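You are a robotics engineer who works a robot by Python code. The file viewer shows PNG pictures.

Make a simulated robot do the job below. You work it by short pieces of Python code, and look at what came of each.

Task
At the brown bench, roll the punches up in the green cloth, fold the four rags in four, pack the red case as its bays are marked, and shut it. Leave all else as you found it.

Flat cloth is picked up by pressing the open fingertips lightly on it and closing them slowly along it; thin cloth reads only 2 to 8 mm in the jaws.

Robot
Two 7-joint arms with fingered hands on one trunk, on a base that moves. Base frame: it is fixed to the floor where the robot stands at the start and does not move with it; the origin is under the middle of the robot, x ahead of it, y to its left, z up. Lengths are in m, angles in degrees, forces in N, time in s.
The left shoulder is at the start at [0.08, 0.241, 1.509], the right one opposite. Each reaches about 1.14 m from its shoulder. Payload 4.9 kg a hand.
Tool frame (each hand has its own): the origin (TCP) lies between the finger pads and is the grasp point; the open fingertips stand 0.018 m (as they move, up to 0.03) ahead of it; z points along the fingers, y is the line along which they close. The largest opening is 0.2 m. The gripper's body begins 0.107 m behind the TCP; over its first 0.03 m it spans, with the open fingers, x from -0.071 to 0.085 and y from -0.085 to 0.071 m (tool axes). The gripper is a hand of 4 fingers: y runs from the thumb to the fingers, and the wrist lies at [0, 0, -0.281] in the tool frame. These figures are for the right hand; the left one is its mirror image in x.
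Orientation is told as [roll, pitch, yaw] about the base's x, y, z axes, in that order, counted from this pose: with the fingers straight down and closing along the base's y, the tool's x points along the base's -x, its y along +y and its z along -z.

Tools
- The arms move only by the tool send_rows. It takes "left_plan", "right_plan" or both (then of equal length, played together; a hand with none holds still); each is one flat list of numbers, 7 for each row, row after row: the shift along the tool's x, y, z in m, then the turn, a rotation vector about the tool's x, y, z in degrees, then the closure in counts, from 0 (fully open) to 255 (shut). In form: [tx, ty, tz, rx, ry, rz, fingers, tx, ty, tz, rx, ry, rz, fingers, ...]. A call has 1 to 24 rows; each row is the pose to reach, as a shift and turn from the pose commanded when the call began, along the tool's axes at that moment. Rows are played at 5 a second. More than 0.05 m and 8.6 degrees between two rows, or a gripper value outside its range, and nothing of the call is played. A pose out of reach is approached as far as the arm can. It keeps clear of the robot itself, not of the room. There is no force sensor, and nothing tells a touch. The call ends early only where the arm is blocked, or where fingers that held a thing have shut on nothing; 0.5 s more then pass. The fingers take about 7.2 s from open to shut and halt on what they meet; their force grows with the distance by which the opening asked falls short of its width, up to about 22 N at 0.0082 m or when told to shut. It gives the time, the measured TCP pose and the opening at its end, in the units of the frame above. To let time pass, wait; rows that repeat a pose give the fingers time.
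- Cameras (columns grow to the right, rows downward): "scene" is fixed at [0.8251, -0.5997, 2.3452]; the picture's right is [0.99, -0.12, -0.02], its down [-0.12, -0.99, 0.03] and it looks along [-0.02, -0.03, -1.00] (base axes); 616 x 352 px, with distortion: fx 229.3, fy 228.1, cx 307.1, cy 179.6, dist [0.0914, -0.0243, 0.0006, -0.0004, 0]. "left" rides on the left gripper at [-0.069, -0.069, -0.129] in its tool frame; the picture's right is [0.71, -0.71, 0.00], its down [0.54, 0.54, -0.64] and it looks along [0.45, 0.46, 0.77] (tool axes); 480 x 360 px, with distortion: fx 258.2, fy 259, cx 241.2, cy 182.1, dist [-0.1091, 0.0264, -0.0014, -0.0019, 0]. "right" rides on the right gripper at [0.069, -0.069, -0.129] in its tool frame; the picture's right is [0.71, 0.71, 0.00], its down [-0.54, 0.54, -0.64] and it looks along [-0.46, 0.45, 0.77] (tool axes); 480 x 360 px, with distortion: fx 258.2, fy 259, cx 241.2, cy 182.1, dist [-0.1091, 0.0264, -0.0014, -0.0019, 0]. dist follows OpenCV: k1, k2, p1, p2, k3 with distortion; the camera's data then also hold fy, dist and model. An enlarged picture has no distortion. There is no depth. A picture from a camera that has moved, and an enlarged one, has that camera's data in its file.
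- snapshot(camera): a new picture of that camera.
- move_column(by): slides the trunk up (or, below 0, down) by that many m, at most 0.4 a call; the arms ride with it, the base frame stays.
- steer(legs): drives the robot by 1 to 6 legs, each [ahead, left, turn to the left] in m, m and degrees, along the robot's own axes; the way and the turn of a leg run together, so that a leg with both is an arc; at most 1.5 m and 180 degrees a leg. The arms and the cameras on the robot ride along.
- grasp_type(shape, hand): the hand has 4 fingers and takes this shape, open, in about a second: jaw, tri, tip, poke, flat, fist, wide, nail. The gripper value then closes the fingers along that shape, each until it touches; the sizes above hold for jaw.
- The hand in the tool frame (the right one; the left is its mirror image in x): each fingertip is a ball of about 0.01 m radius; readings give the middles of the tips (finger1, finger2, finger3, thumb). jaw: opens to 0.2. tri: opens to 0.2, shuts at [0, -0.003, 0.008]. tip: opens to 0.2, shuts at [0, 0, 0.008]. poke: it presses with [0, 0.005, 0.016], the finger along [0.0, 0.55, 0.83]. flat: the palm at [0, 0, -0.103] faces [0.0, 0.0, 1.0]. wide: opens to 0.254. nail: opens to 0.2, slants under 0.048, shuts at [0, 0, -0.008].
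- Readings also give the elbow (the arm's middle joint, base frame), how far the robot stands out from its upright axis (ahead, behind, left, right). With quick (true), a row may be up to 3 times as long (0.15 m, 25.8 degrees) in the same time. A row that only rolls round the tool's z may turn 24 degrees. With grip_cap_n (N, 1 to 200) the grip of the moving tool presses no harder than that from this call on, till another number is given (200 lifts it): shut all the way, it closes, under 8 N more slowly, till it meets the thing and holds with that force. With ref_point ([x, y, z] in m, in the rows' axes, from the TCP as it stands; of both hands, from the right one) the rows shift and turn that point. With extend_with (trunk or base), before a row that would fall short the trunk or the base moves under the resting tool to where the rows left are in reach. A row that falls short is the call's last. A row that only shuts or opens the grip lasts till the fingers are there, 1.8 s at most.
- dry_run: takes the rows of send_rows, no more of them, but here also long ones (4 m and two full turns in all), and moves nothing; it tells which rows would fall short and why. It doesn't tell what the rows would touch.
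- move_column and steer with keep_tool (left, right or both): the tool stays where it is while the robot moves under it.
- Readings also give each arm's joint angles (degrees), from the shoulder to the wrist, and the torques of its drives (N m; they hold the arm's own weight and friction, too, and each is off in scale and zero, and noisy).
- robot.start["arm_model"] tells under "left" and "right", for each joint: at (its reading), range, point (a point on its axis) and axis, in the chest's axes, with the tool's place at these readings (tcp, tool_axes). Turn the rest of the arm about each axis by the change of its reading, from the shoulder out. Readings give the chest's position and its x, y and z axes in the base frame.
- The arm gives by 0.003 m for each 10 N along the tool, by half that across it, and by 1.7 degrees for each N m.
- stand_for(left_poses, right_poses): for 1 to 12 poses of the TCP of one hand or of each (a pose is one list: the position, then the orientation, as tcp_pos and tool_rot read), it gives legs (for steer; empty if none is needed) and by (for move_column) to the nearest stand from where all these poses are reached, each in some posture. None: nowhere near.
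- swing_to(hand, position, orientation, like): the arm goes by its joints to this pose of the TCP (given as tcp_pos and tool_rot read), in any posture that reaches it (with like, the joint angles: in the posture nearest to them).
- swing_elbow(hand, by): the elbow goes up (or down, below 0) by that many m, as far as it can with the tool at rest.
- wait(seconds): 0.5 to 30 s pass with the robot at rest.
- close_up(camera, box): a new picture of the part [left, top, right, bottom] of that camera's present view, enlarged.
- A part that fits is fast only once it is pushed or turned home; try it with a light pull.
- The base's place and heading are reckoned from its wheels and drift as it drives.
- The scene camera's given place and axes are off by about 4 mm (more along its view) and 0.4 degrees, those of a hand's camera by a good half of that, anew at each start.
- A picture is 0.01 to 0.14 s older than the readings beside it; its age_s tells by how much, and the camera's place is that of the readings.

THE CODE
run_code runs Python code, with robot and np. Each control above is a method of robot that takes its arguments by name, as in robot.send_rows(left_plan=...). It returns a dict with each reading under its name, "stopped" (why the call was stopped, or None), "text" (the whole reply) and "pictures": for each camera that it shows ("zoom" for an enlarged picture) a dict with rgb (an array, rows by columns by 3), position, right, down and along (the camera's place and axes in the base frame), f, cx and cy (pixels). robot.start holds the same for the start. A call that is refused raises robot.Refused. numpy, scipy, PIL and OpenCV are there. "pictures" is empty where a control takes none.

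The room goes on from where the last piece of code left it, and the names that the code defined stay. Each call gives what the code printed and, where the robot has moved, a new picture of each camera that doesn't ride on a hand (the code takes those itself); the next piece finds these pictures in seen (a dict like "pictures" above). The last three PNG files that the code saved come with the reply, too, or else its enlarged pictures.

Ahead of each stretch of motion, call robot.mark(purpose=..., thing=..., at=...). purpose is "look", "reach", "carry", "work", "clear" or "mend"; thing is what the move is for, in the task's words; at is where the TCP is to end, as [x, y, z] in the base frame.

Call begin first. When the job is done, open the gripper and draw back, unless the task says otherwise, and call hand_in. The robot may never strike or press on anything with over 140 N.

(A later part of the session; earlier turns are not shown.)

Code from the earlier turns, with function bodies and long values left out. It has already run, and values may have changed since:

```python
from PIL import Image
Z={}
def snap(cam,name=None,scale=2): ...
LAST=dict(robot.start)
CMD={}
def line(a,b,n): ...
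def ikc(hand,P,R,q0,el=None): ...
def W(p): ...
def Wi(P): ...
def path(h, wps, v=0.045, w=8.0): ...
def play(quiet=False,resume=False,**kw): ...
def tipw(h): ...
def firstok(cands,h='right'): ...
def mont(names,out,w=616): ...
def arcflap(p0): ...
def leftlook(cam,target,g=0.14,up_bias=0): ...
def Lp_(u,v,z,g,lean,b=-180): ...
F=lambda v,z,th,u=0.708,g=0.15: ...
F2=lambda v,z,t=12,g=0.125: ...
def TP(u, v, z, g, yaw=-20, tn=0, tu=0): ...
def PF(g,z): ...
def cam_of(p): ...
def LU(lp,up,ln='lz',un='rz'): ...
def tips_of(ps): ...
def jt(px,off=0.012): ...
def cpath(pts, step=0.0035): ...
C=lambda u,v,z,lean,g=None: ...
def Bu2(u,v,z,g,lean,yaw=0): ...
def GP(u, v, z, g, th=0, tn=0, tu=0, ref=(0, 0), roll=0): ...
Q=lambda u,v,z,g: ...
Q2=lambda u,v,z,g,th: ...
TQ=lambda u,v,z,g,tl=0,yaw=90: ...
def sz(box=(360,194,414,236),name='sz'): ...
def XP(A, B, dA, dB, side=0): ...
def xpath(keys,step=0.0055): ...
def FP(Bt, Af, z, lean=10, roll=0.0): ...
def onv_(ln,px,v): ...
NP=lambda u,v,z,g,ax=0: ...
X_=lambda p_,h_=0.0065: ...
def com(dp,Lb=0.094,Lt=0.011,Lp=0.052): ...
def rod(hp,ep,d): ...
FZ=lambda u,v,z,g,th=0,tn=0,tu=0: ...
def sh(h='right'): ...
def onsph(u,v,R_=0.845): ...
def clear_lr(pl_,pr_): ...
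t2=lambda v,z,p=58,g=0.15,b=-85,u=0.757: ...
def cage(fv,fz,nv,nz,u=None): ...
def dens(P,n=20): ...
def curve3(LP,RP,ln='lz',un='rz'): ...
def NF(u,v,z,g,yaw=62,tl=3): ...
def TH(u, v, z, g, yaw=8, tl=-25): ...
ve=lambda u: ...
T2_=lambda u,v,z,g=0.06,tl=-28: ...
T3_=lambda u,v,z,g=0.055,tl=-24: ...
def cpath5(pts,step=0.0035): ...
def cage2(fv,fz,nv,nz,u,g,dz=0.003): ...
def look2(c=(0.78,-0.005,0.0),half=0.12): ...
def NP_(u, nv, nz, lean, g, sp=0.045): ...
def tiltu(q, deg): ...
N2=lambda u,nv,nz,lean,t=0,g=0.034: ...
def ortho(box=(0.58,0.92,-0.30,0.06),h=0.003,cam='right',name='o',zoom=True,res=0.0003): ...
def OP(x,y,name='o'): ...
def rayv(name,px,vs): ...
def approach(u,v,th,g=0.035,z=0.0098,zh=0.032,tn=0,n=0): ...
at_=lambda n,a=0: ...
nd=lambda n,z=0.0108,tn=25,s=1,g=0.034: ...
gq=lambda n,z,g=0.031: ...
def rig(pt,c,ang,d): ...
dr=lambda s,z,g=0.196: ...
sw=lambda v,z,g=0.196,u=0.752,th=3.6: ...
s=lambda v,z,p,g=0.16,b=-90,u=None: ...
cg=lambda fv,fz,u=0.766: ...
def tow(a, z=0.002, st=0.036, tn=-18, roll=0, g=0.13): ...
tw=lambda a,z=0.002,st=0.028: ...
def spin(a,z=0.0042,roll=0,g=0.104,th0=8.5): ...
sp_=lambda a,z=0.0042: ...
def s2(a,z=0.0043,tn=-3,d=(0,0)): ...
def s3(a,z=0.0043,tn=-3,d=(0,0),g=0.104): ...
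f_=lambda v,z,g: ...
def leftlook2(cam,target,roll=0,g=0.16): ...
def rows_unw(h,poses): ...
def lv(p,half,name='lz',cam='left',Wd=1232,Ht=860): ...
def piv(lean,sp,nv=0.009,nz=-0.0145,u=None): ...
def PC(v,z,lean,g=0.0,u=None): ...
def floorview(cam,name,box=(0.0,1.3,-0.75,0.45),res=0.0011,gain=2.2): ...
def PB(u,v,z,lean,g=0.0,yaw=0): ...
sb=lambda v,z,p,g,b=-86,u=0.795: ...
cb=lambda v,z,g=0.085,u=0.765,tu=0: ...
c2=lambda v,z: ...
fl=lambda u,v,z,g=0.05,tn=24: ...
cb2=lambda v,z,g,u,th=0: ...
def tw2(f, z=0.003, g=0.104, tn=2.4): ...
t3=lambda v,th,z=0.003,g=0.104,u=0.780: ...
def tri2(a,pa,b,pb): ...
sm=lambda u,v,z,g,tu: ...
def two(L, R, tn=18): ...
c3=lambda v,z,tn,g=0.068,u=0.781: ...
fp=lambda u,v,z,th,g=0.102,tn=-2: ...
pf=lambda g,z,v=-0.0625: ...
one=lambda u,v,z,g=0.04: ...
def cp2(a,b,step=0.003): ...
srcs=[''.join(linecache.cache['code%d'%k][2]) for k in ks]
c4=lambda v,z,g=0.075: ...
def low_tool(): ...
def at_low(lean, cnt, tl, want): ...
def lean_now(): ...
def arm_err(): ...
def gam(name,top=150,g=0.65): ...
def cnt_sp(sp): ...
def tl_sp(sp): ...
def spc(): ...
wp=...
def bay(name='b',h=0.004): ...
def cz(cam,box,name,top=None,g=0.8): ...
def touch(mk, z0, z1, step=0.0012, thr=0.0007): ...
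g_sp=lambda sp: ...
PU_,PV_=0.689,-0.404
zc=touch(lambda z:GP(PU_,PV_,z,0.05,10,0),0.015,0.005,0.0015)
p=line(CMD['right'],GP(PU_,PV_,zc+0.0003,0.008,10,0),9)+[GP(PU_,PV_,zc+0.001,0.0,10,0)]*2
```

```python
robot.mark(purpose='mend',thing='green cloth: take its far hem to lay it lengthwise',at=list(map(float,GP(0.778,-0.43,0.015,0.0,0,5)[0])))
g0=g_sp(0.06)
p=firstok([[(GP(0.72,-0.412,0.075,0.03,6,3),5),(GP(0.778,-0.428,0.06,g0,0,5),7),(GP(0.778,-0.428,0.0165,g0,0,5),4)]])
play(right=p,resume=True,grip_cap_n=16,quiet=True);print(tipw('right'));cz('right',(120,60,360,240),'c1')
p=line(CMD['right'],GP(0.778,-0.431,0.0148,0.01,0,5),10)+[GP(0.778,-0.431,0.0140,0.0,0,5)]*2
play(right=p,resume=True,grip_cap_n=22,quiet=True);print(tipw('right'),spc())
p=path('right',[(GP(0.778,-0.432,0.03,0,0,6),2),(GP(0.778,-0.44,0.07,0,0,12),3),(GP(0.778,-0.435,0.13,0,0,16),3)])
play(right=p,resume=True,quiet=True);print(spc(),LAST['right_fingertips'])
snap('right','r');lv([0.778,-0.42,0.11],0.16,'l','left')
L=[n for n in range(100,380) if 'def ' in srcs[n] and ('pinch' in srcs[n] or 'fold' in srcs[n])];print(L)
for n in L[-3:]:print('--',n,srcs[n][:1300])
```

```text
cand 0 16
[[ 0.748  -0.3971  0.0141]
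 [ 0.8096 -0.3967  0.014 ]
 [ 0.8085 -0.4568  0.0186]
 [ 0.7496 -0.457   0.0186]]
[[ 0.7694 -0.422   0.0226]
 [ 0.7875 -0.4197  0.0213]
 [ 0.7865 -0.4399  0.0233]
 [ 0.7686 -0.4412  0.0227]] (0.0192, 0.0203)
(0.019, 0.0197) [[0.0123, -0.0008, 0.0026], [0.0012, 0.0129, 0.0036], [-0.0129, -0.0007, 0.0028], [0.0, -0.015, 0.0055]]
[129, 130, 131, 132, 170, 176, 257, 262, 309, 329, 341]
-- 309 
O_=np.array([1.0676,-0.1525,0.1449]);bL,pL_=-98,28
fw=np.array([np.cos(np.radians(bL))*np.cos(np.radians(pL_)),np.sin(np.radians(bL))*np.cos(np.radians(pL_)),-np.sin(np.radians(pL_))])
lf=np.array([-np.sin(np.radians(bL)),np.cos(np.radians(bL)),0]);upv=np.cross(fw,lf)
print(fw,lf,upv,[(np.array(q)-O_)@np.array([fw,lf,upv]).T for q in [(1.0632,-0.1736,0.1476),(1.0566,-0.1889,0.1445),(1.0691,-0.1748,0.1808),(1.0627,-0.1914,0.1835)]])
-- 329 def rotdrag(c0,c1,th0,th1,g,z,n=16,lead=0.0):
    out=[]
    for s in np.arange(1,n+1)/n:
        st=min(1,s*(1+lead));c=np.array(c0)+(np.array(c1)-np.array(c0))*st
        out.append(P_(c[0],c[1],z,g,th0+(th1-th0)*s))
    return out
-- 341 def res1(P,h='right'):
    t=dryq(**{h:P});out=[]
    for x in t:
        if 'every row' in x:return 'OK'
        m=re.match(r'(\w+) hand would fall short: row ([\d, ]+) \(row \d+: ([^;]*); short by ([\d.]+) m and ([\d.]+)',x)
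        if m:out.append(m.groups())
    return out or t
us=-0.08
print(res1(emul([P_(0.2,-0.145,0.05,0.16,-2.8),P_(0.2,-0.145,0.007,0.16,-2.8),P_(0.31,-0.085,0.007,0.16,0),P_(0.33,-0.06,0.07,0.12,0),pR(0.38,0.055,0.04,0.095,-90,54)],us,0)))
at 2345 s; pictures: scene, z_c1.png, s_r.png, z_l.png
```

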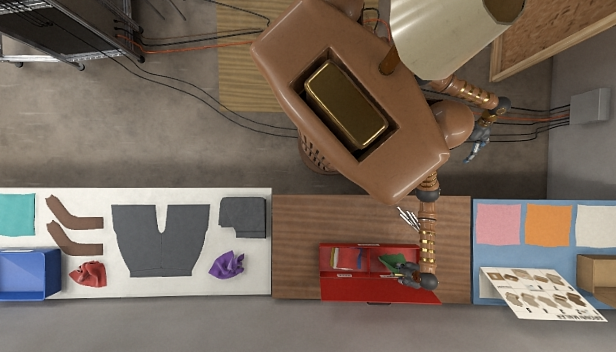

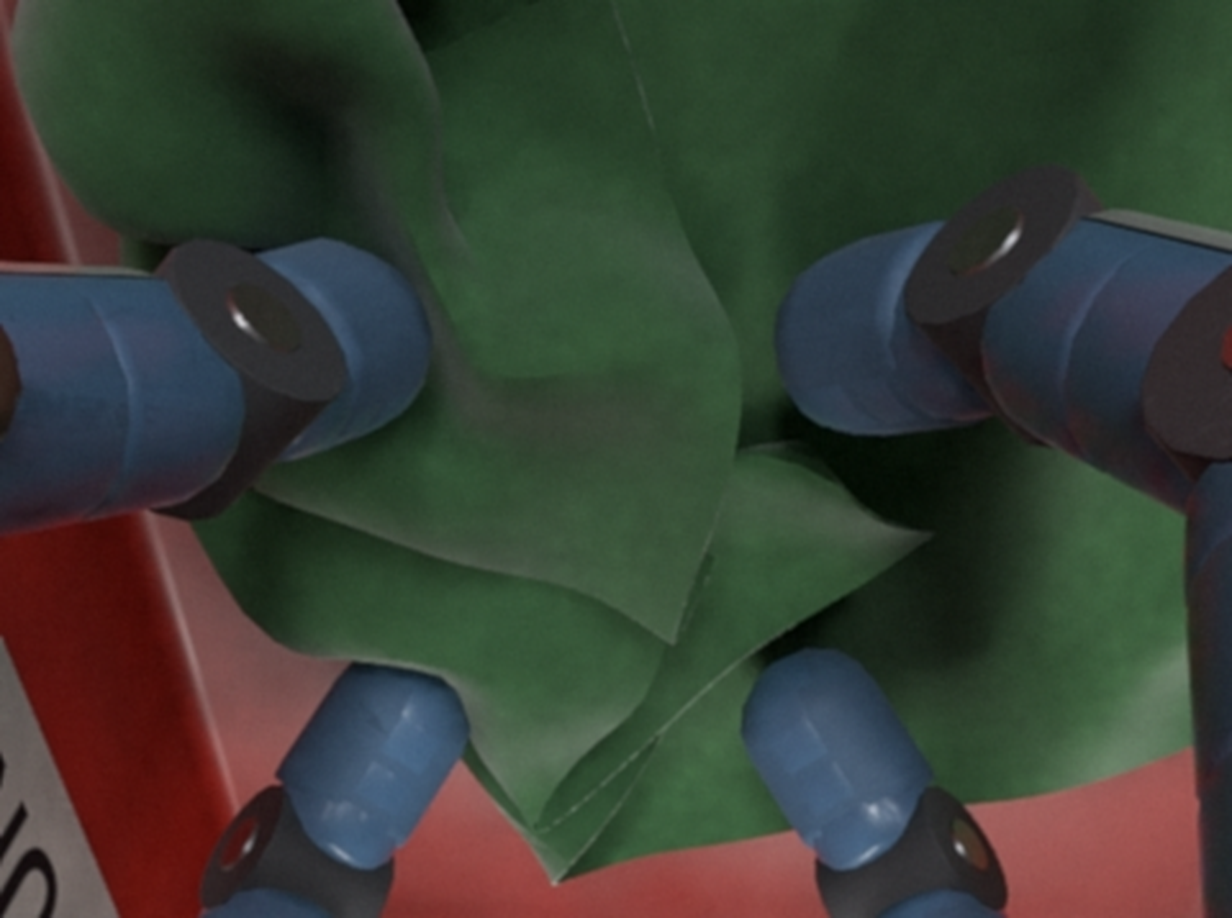

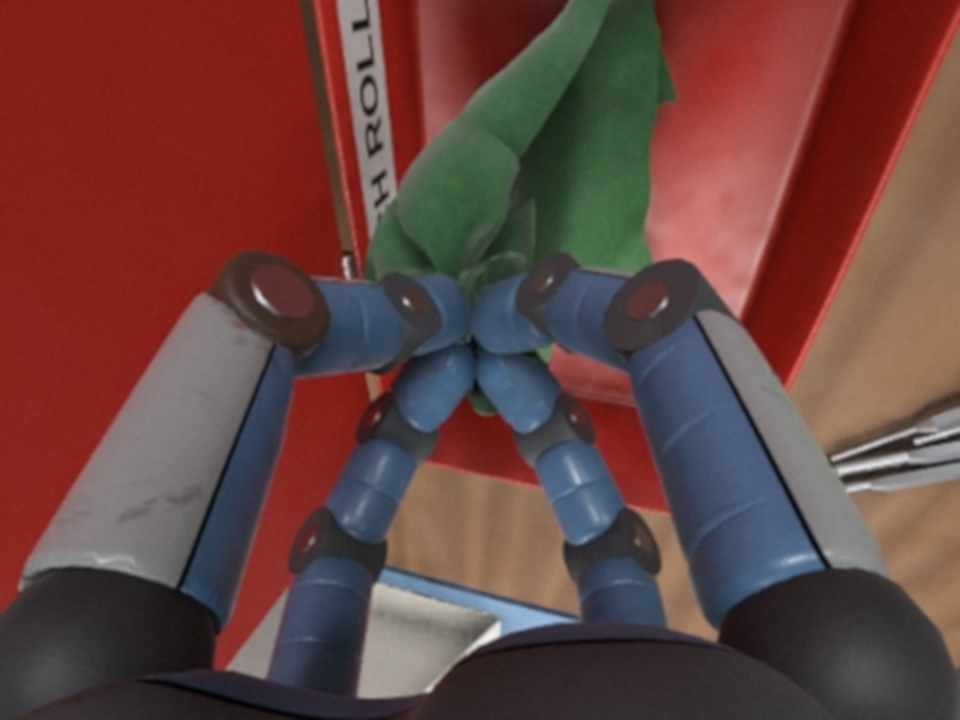

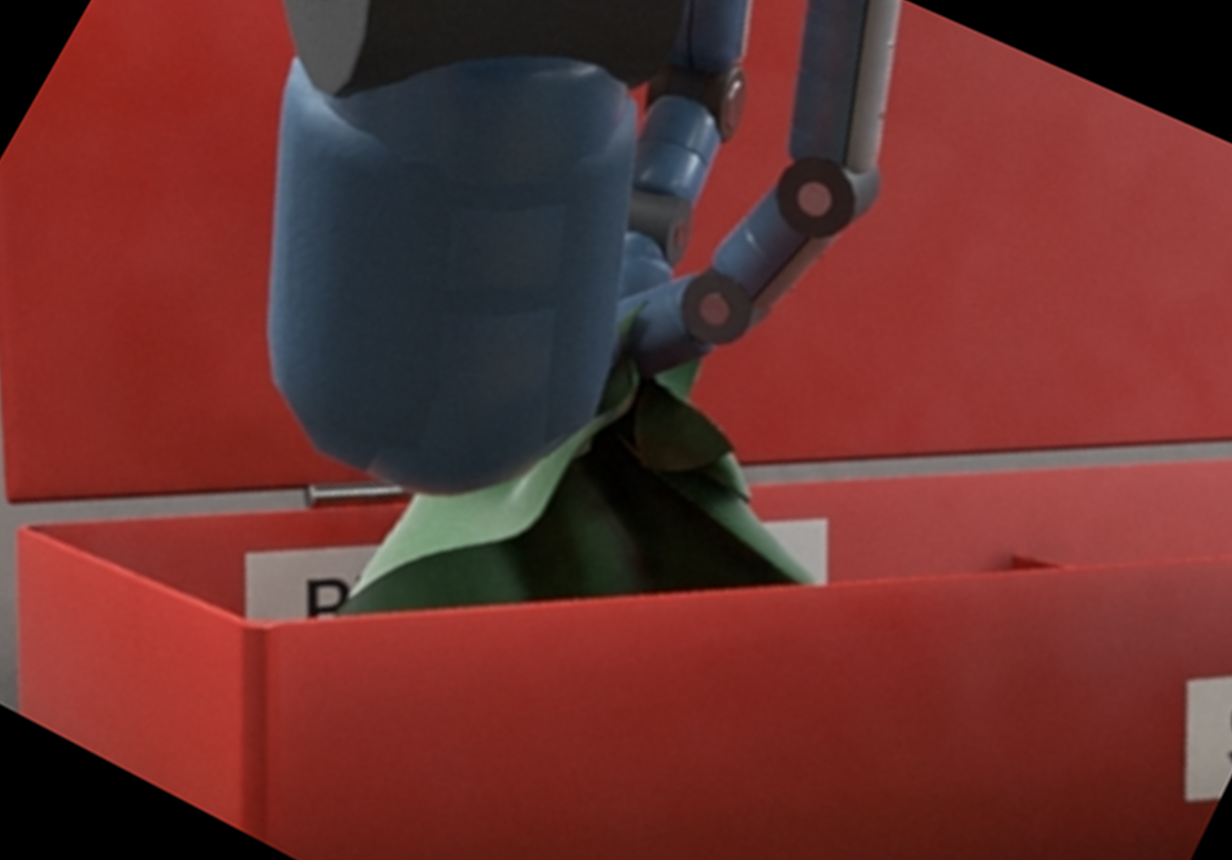

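```python
Q=lambda u,v,z,g=0.0,tn=0,tu=0,roll=-90,ref=(0,0):GP(u,v,z,g,0,tn,tu,ref,roll)
robot.mark(purpose='carry',thing='green cloth: lay it along the PUNCH ROLL bay',at=list(map(float,Q(0.78,-0.41,0.025)[0])))
p=firstok([[(Q(0.778,-0.425,0.22,0,24,0,0),4),(Q(0.77,-0.415,0.31,0,32,0,-10),4),(Q(0.72,-0.412,0.335,0,35,0,-50),6),(Q(0.66,-0.412,0.335,0,36,0,-90),6)],
           [(Q(0.778,-0.425,0.22,0,26,0,0),4),(Q(0.77,-0.415,0.31,0,38,0,-10),4),(Q(0.72,-0.412,0.33,0,42,5,-50),6),(Q(0.67,-0.412,0.33,0,44,10,-90),6)]])
if p:play(right=p,resume=True,grip_cap_n=22);print(tipw('right'),spc())
lv([0.66,-0.41,0.20],0.22,'l','left');snap('right','r');sz((355,232,435,280))
```

```text
cand 0 20
right t 2349.6 tcp [ 0.66   -0.4063  1.1962] err [0.1 1.  0.7] gap 0.0234 q [79.7, 52.4, 71.5, 114.8, -33.1, -92.6, -85.0]
[[ 0.6681 -0.4004  0.3347]
 [ 0.6697 -0.4155  0.3438]
 [ 0.6506 -0.4157  0.3438]
 [ 0.6494 -0.401   0.3315]] (0.019, 0.0191)
at 2351 s; pictures: scene, z_l.png, s_r.png, z_sz.png
```

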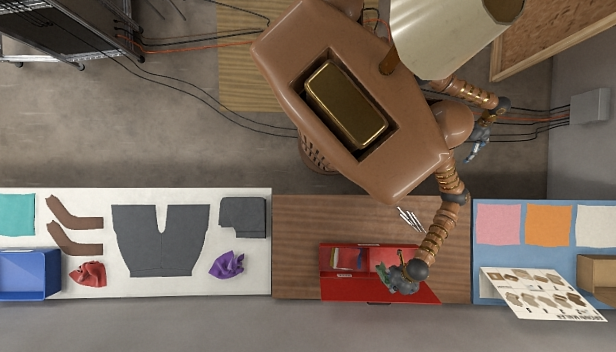

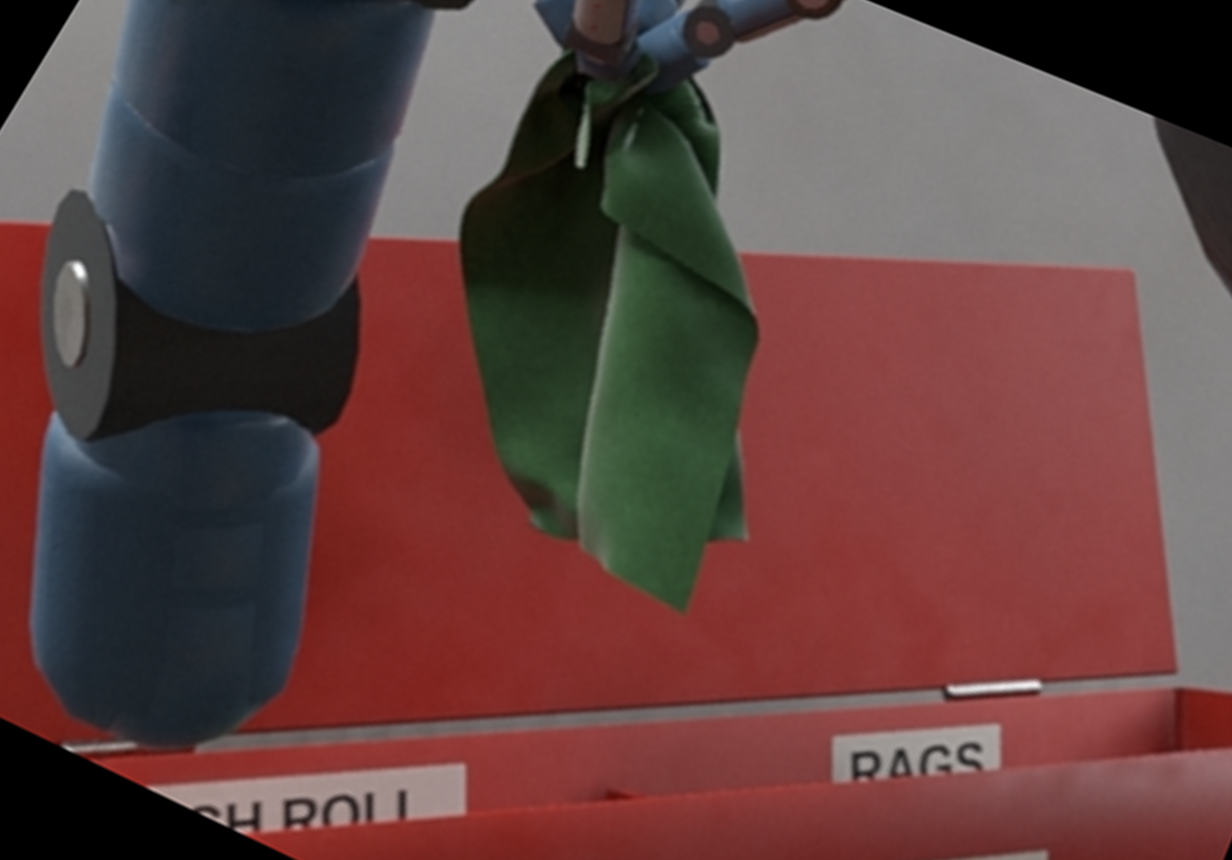

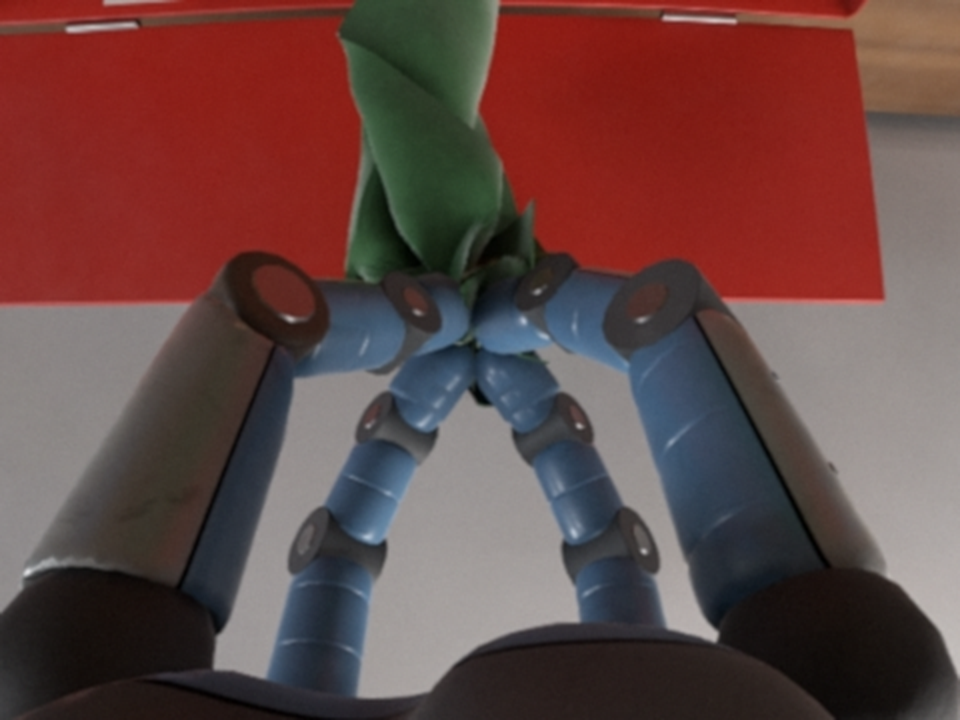

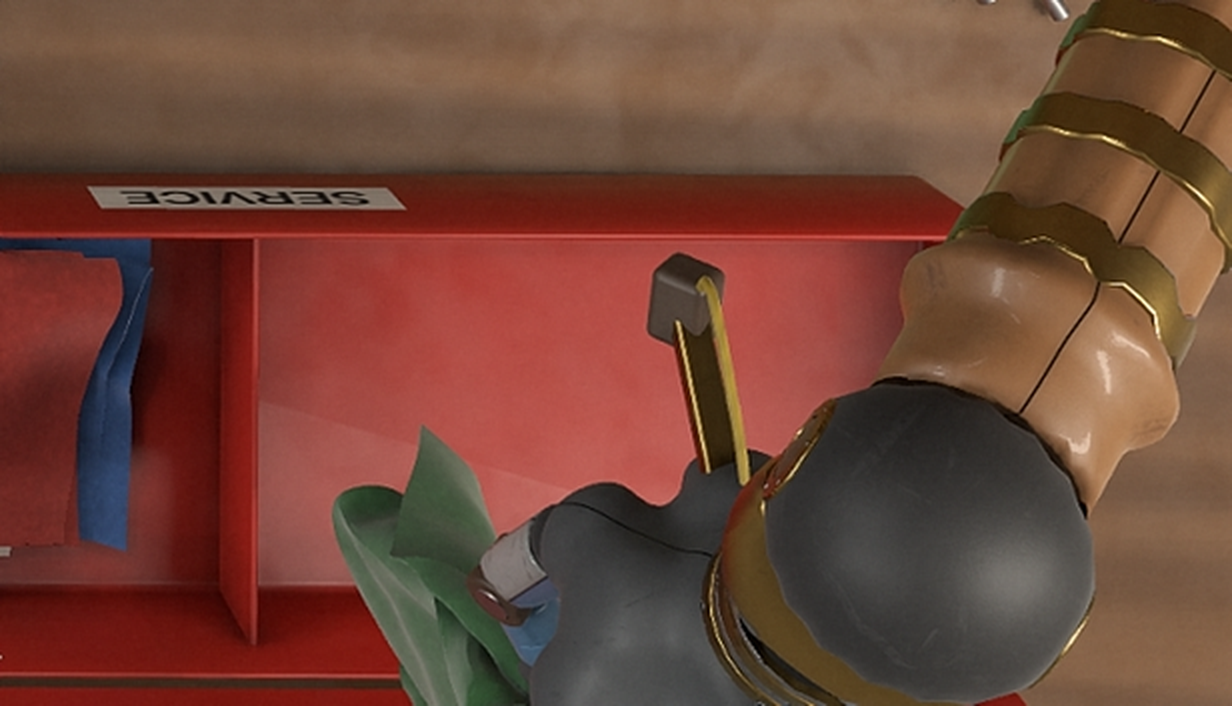

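```python
p=firstok([[(Q(0.605,-0.392,0.30,0,31,4),4),(Q(0.585,-0.395,0.235,0,22,4),4),(Q(0.615,-0.40,0.185,0,15,5),4),(Q(0.67,-0.406,0.13,0,8,8),4),(Q(0.712,-0.41,0.075,0,3,12),4),(Q(0.728,-0.41,0.035,0,0,14),3)],
           [(Q(0.61,-0.392,0.30,0,33,10),4),(Q(0.59,-0.395,0.235,0,25,10),4),(Q(0.615,-0.40,0.185,0,17,10),4),(Q(0.67,-0.406,0.13,0,9,12),4),(Q(0.712,-0.41,0.075,0,3,14),4),(Q(0.728,-0.41,0.035,0,0,14),3)]])
if p:play(right=p,resume=True,grip_cap_n=22);print(tipw('right'),spc())
snap('right','r');cz('scene',(358,242,412,276),'c3',190)
```

```text
cand 0 23
right t 2355.9 tcp [ 0.7307 -0.4102  0.8969] err [ 0.7 -0.3  0.1] gap 0.0231 q [90.8, 50.4, 67.9, 59.4, -59.3, -83.1, -55.2]
[[ 0.7379 -0.4009  0.0384]
 [ 0.7392 -0.4185  0.0365]
 [ 0.7206 -0.4187  0.0411]
 [ 0.7191 -0.3996  0.0402]] (0.0189, 0.0192)
at 2357 s; pictures: scene, s_r.png, z_c3.png
```

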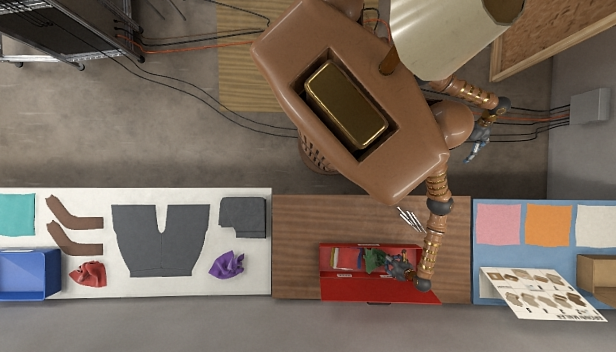

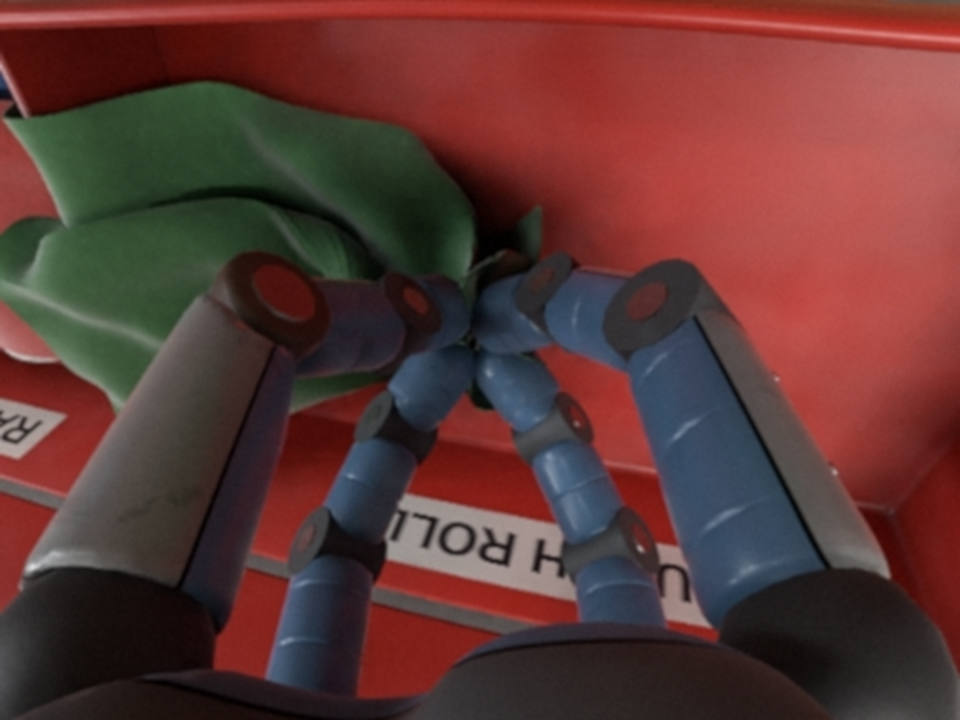

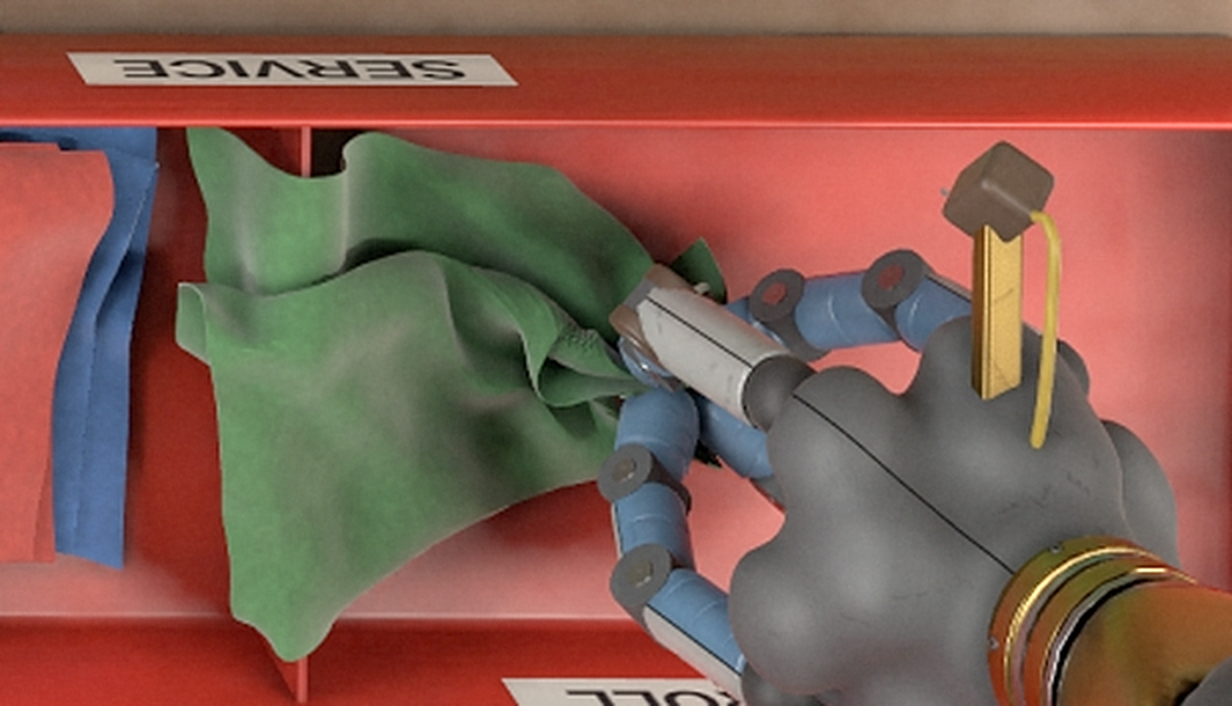

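```python
robot.mark(purpose='work',thing='green cloth: spread it on the bay floor',at=list(map(float,Q(0.755,-0.411,0.0145,g_sp(0.085))[0])))
p=firstok([[(Q(0.735,-0.411,0.019,0.0,0,5),3),(Q(0.737,-0.411,0.0185,0.02,0,2),4),(Q(0.745,-0.411,0.0155,g_sp(0.055),0,0),7),(Q(0.757,-0.411,0.0142,g_sp(0.084),0,0),8)]])
play(right=p,resume=True,grip_cap_n=12);print(tipw('right'))
p=firstok([[(Q(0.757,-0.411,0.05,g_sp(0.084)),2),(Q(0.79,-0.405,0.13,g_sp(0.084),5,12),4),(Q(0.84,-0.385,0.16,g_sp(0.084),10,20),3)]])
play(right=p,resume=True)
snap('right','r');cz('scene',(358,242,412,276),'c3',190);bay('b',0.01)
```

```text
cand 0 22
right t 2361.4 tcp [ 0.7575 -0.4109  0.8767] err [ 0.5 -0.   0.5] gap 0.1005 q [92.6, 51.5, 73.2, 59.5, -48.9, -83.2, -61.2]
[[ 0.7988 -0.3691  0.0145]
 [ 0.7987 -0.4523  0.0143]
 [ 0.7159 -0.4522  0.0151]
 [ 0.714  -0.3669  0.0149]]
cand 0 9
right t 2363.7 tcp [ 0.8432 -0.3827  1.0221] err [0.6 0.8 0.7] gap 0.0996 q [72.3, 50.1, 64.0, 77.9, -63.3, -89.1, -51.9]
at 2364 s; pictures: scene, s_r.png, z_c3.png, z_b.png
```

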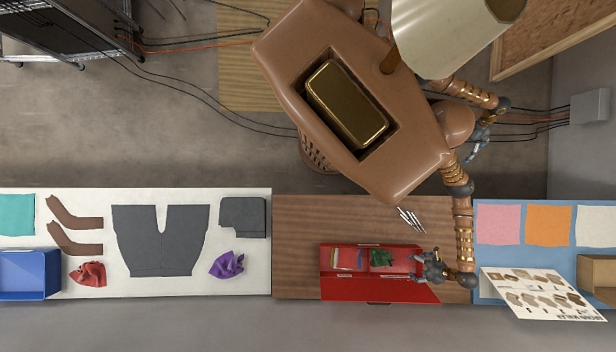

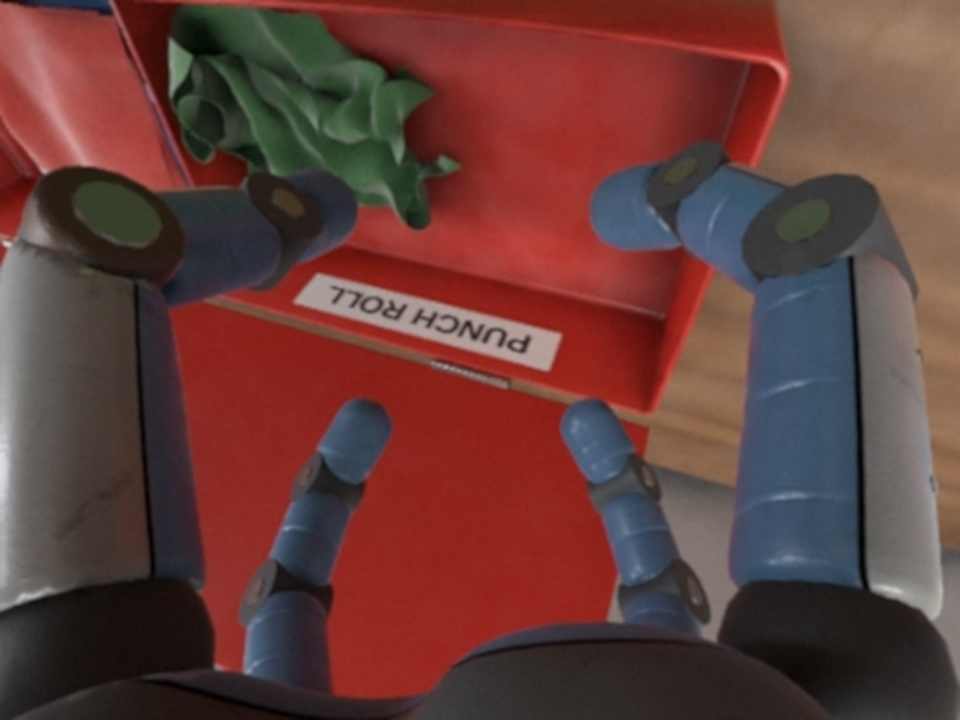

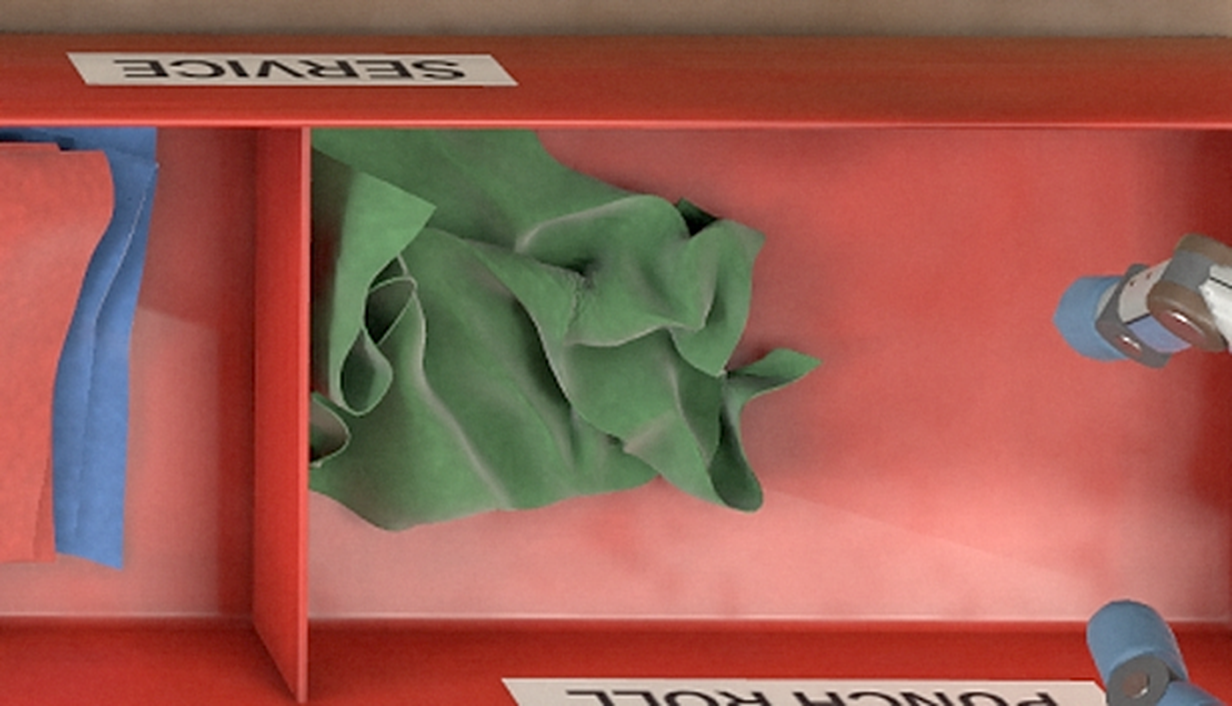

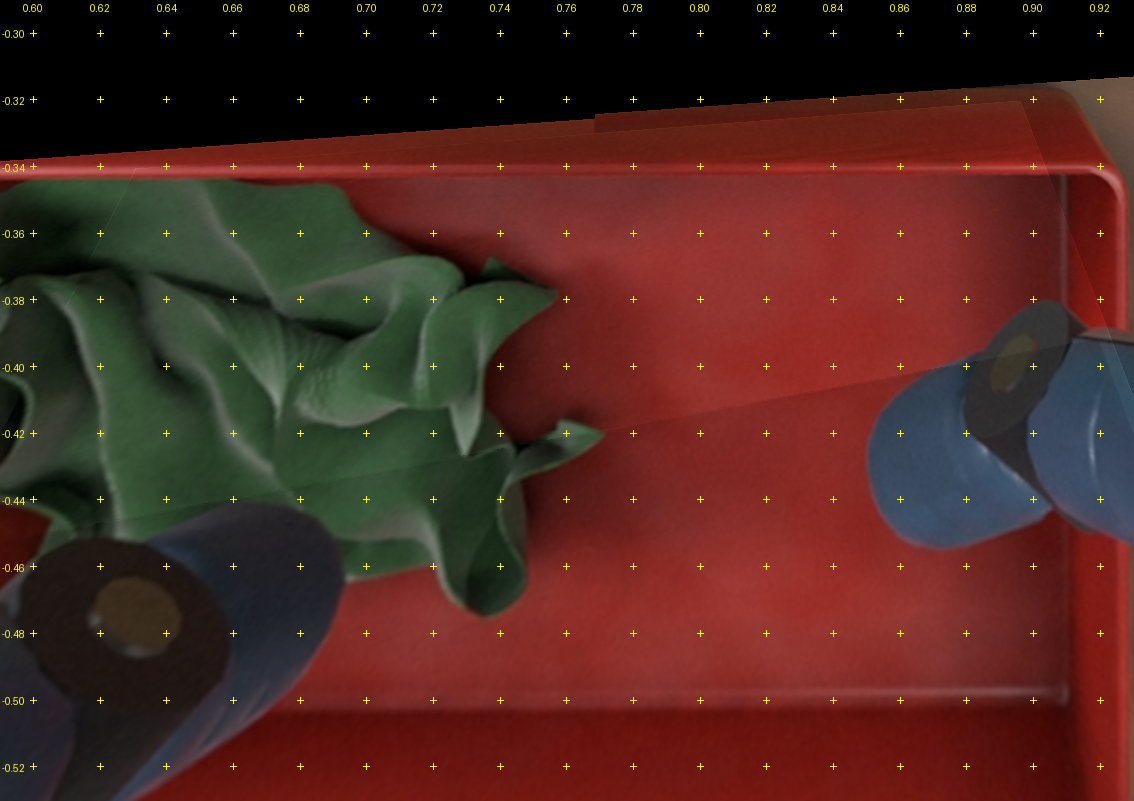

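```python
robot.mark(purpose='work',thing='green cloth: spread it on the bay floor',at=list(map(float,Q(0.76,-0.41,0.0135,g_sp(0.085))[0])))
g0=g_sp(0.045)
p=firstok([[(Q(0.73,-0.39,0.13,g0,5,6),8),(Q(0.692,-0.391,0.07,g0,3,0),4),(Q(0.690,-0.391,0.02,g0,3,-2),4),(Q(0.690,-0.391,0.0135,g0,3,-2),2)]])
play(right=p,resume=True,grip_cap_n=20,quiet=True);print(tipw('right'),arm_err().round(4))
p=firstok([[(Q(0.725,-0.393,0.0132,g0+0.004,3,-2),5),(Q(0.758,-0.410,0.0128,g_sp(0.085),1.5,-1),11)]])
play(right=p,resume=True,quiet=True);print(tipw('right'),arm_err().round(4))
def away():
    a=Wi(CMD['right'][0]);g=0.2*(1-CMD['right'][2]/255)
    up=[CMD['right'][0]+[0,0,0.04],CMD['right'][1],CMD['right'][2]]
    p=firstok([[(up,2),(Q(min(a[0]+0.03,0.84),-0.405,0.135,max(g,0.07),5,10),4),(Q(0.865,-0.385,0.16,0.1,10,20),5)]])
    play(right=p,resume=True,quiet=True)
def top(name='c3'):cz('scene',(360,242,419,276),name,190)
away();snap('right','r');top()
```

```text
cand 0 18
[[ 0.7129 -0.369   0.0135]
 [ 0.7132 -0.414   0.0156]
 [ 0.6678 -0.4127  0.0146]
 [ 0.6683 -0.3677  0.0121]] [0.0007 0.0004 0.0002]
cand 0 16
[[ 0.7922 -0.3757  0.0149]
 [ 0.7924 -0.4417  0.0158]
 [ 0.7259 -0.4417  0.0154]
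 [ 0.7197 -0.3703  0.013 ]] [0.0011 0.0009 0.0005]
cand 0 11
at 2375 s; pictures: scene, s_r.png, z_c3.png
```

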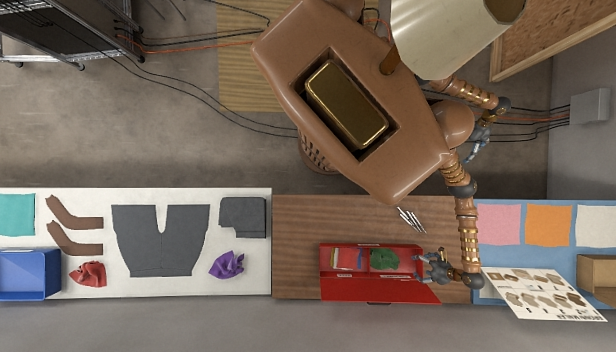

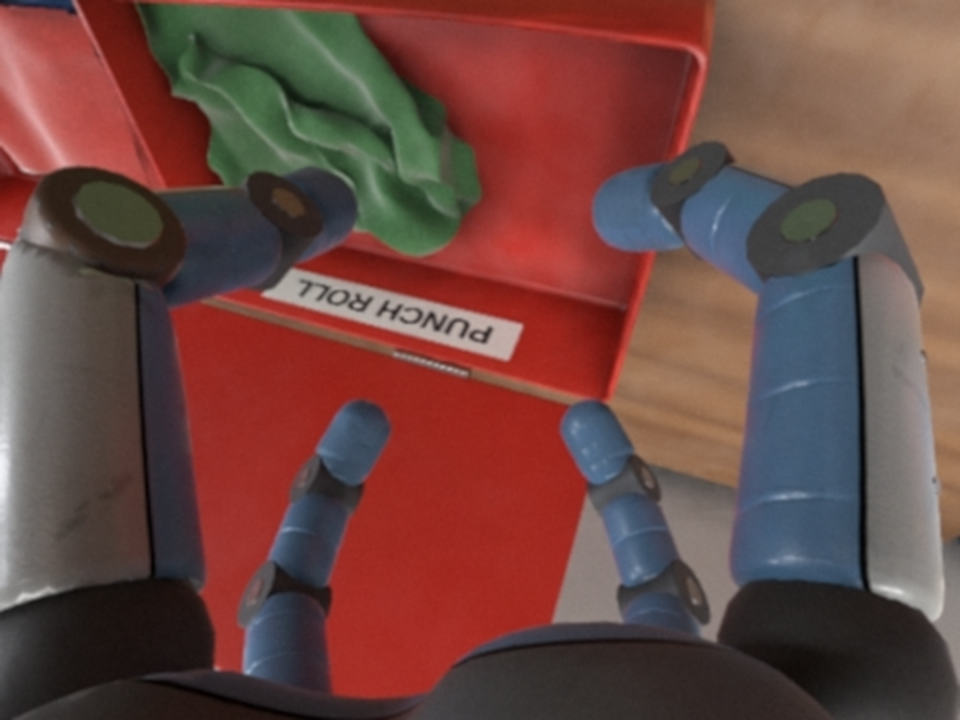

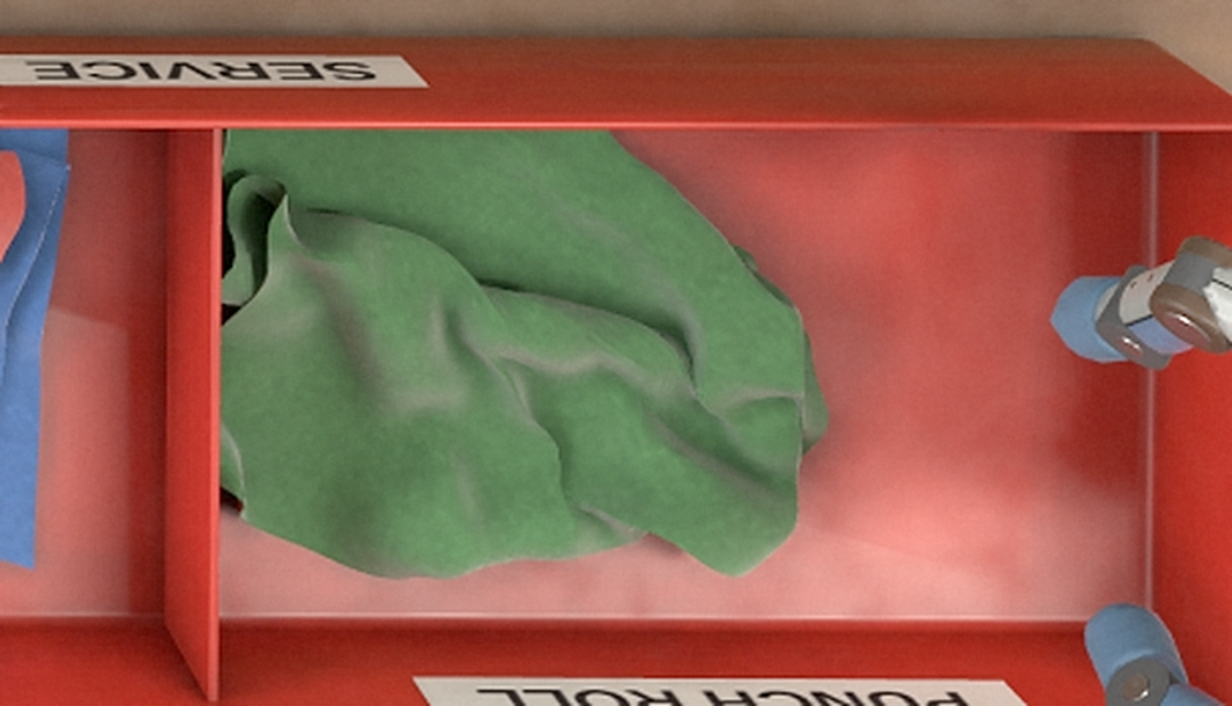

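```python
g0=g_sp(0.06)
p=firstok([[(Q(0.73,-0.392,0.13,g0,4,5),6),(Q(0.701,-0.394,0.07,g0,2,0),4),(Q(0.70,-0.394,0.02,g0,1.5,0),4),(Q(0.70,-0.394,0.0122,g0,1.5,0),2)]])
play(right=p,resume=True,grip_cap_n=30,quiet=True);print(tipw('right'),arm_err().round(4))
p=firstok([[(Q(0.722,-0.395,0.0121,g0+0.004,1.5,0),4),(Q(0.752,-0.408,0.0120,g_sp(0.086),1,0),9),(Q(0.752,-0.408,0.0122,g_sp(0.086),1,0),1)]])
play(right=p,resume=True,quiet=True);print(tipw('right'),arm_err().round(4))
a=CMD['right'];up=[a[0]+[0,0,0.04],a[1],a[2]]
robot.mark(purpose='reach',thing='punches',at=list(map(float,Q(0.85,-0.15,0.03)[0])))
p=firstok([[(up,2),(Q(0.79,-0.40,0.135,0.09,5,6),4),(Q(0.93,-0.27,0.15,0.07,12,8),6)]])
play(right=p,resume=True,quiet=True)
top();sz((385,197,435,240));snap('right','r')
print(srcs[826][:700]); print(srcs[828][:500])
```

```text
cand 0 16
[[ 0.7308 -0.3629  0.012 ]
 [ 0.7301 -0.4225  0.0133]
 [ 0.6703 -0.4231  0.0142]
 [ 0.6702 -0.3629  0.0126]] [0.0006 0.0009 0.0007]
cand 0 14
[[ 0.7995 -0.3625  0.0121]
 [ 0.7977 -0.452   0.0144]
 [ 0.711  -0.4497  0.0133]
 [ 0.7104 -0.3639  0.0128]] [0.0009 0.0009 0.0007]
cand 0 12
at 2384 s; pictures: scene, z_c3.png, z_sz.png, s_r.png
```

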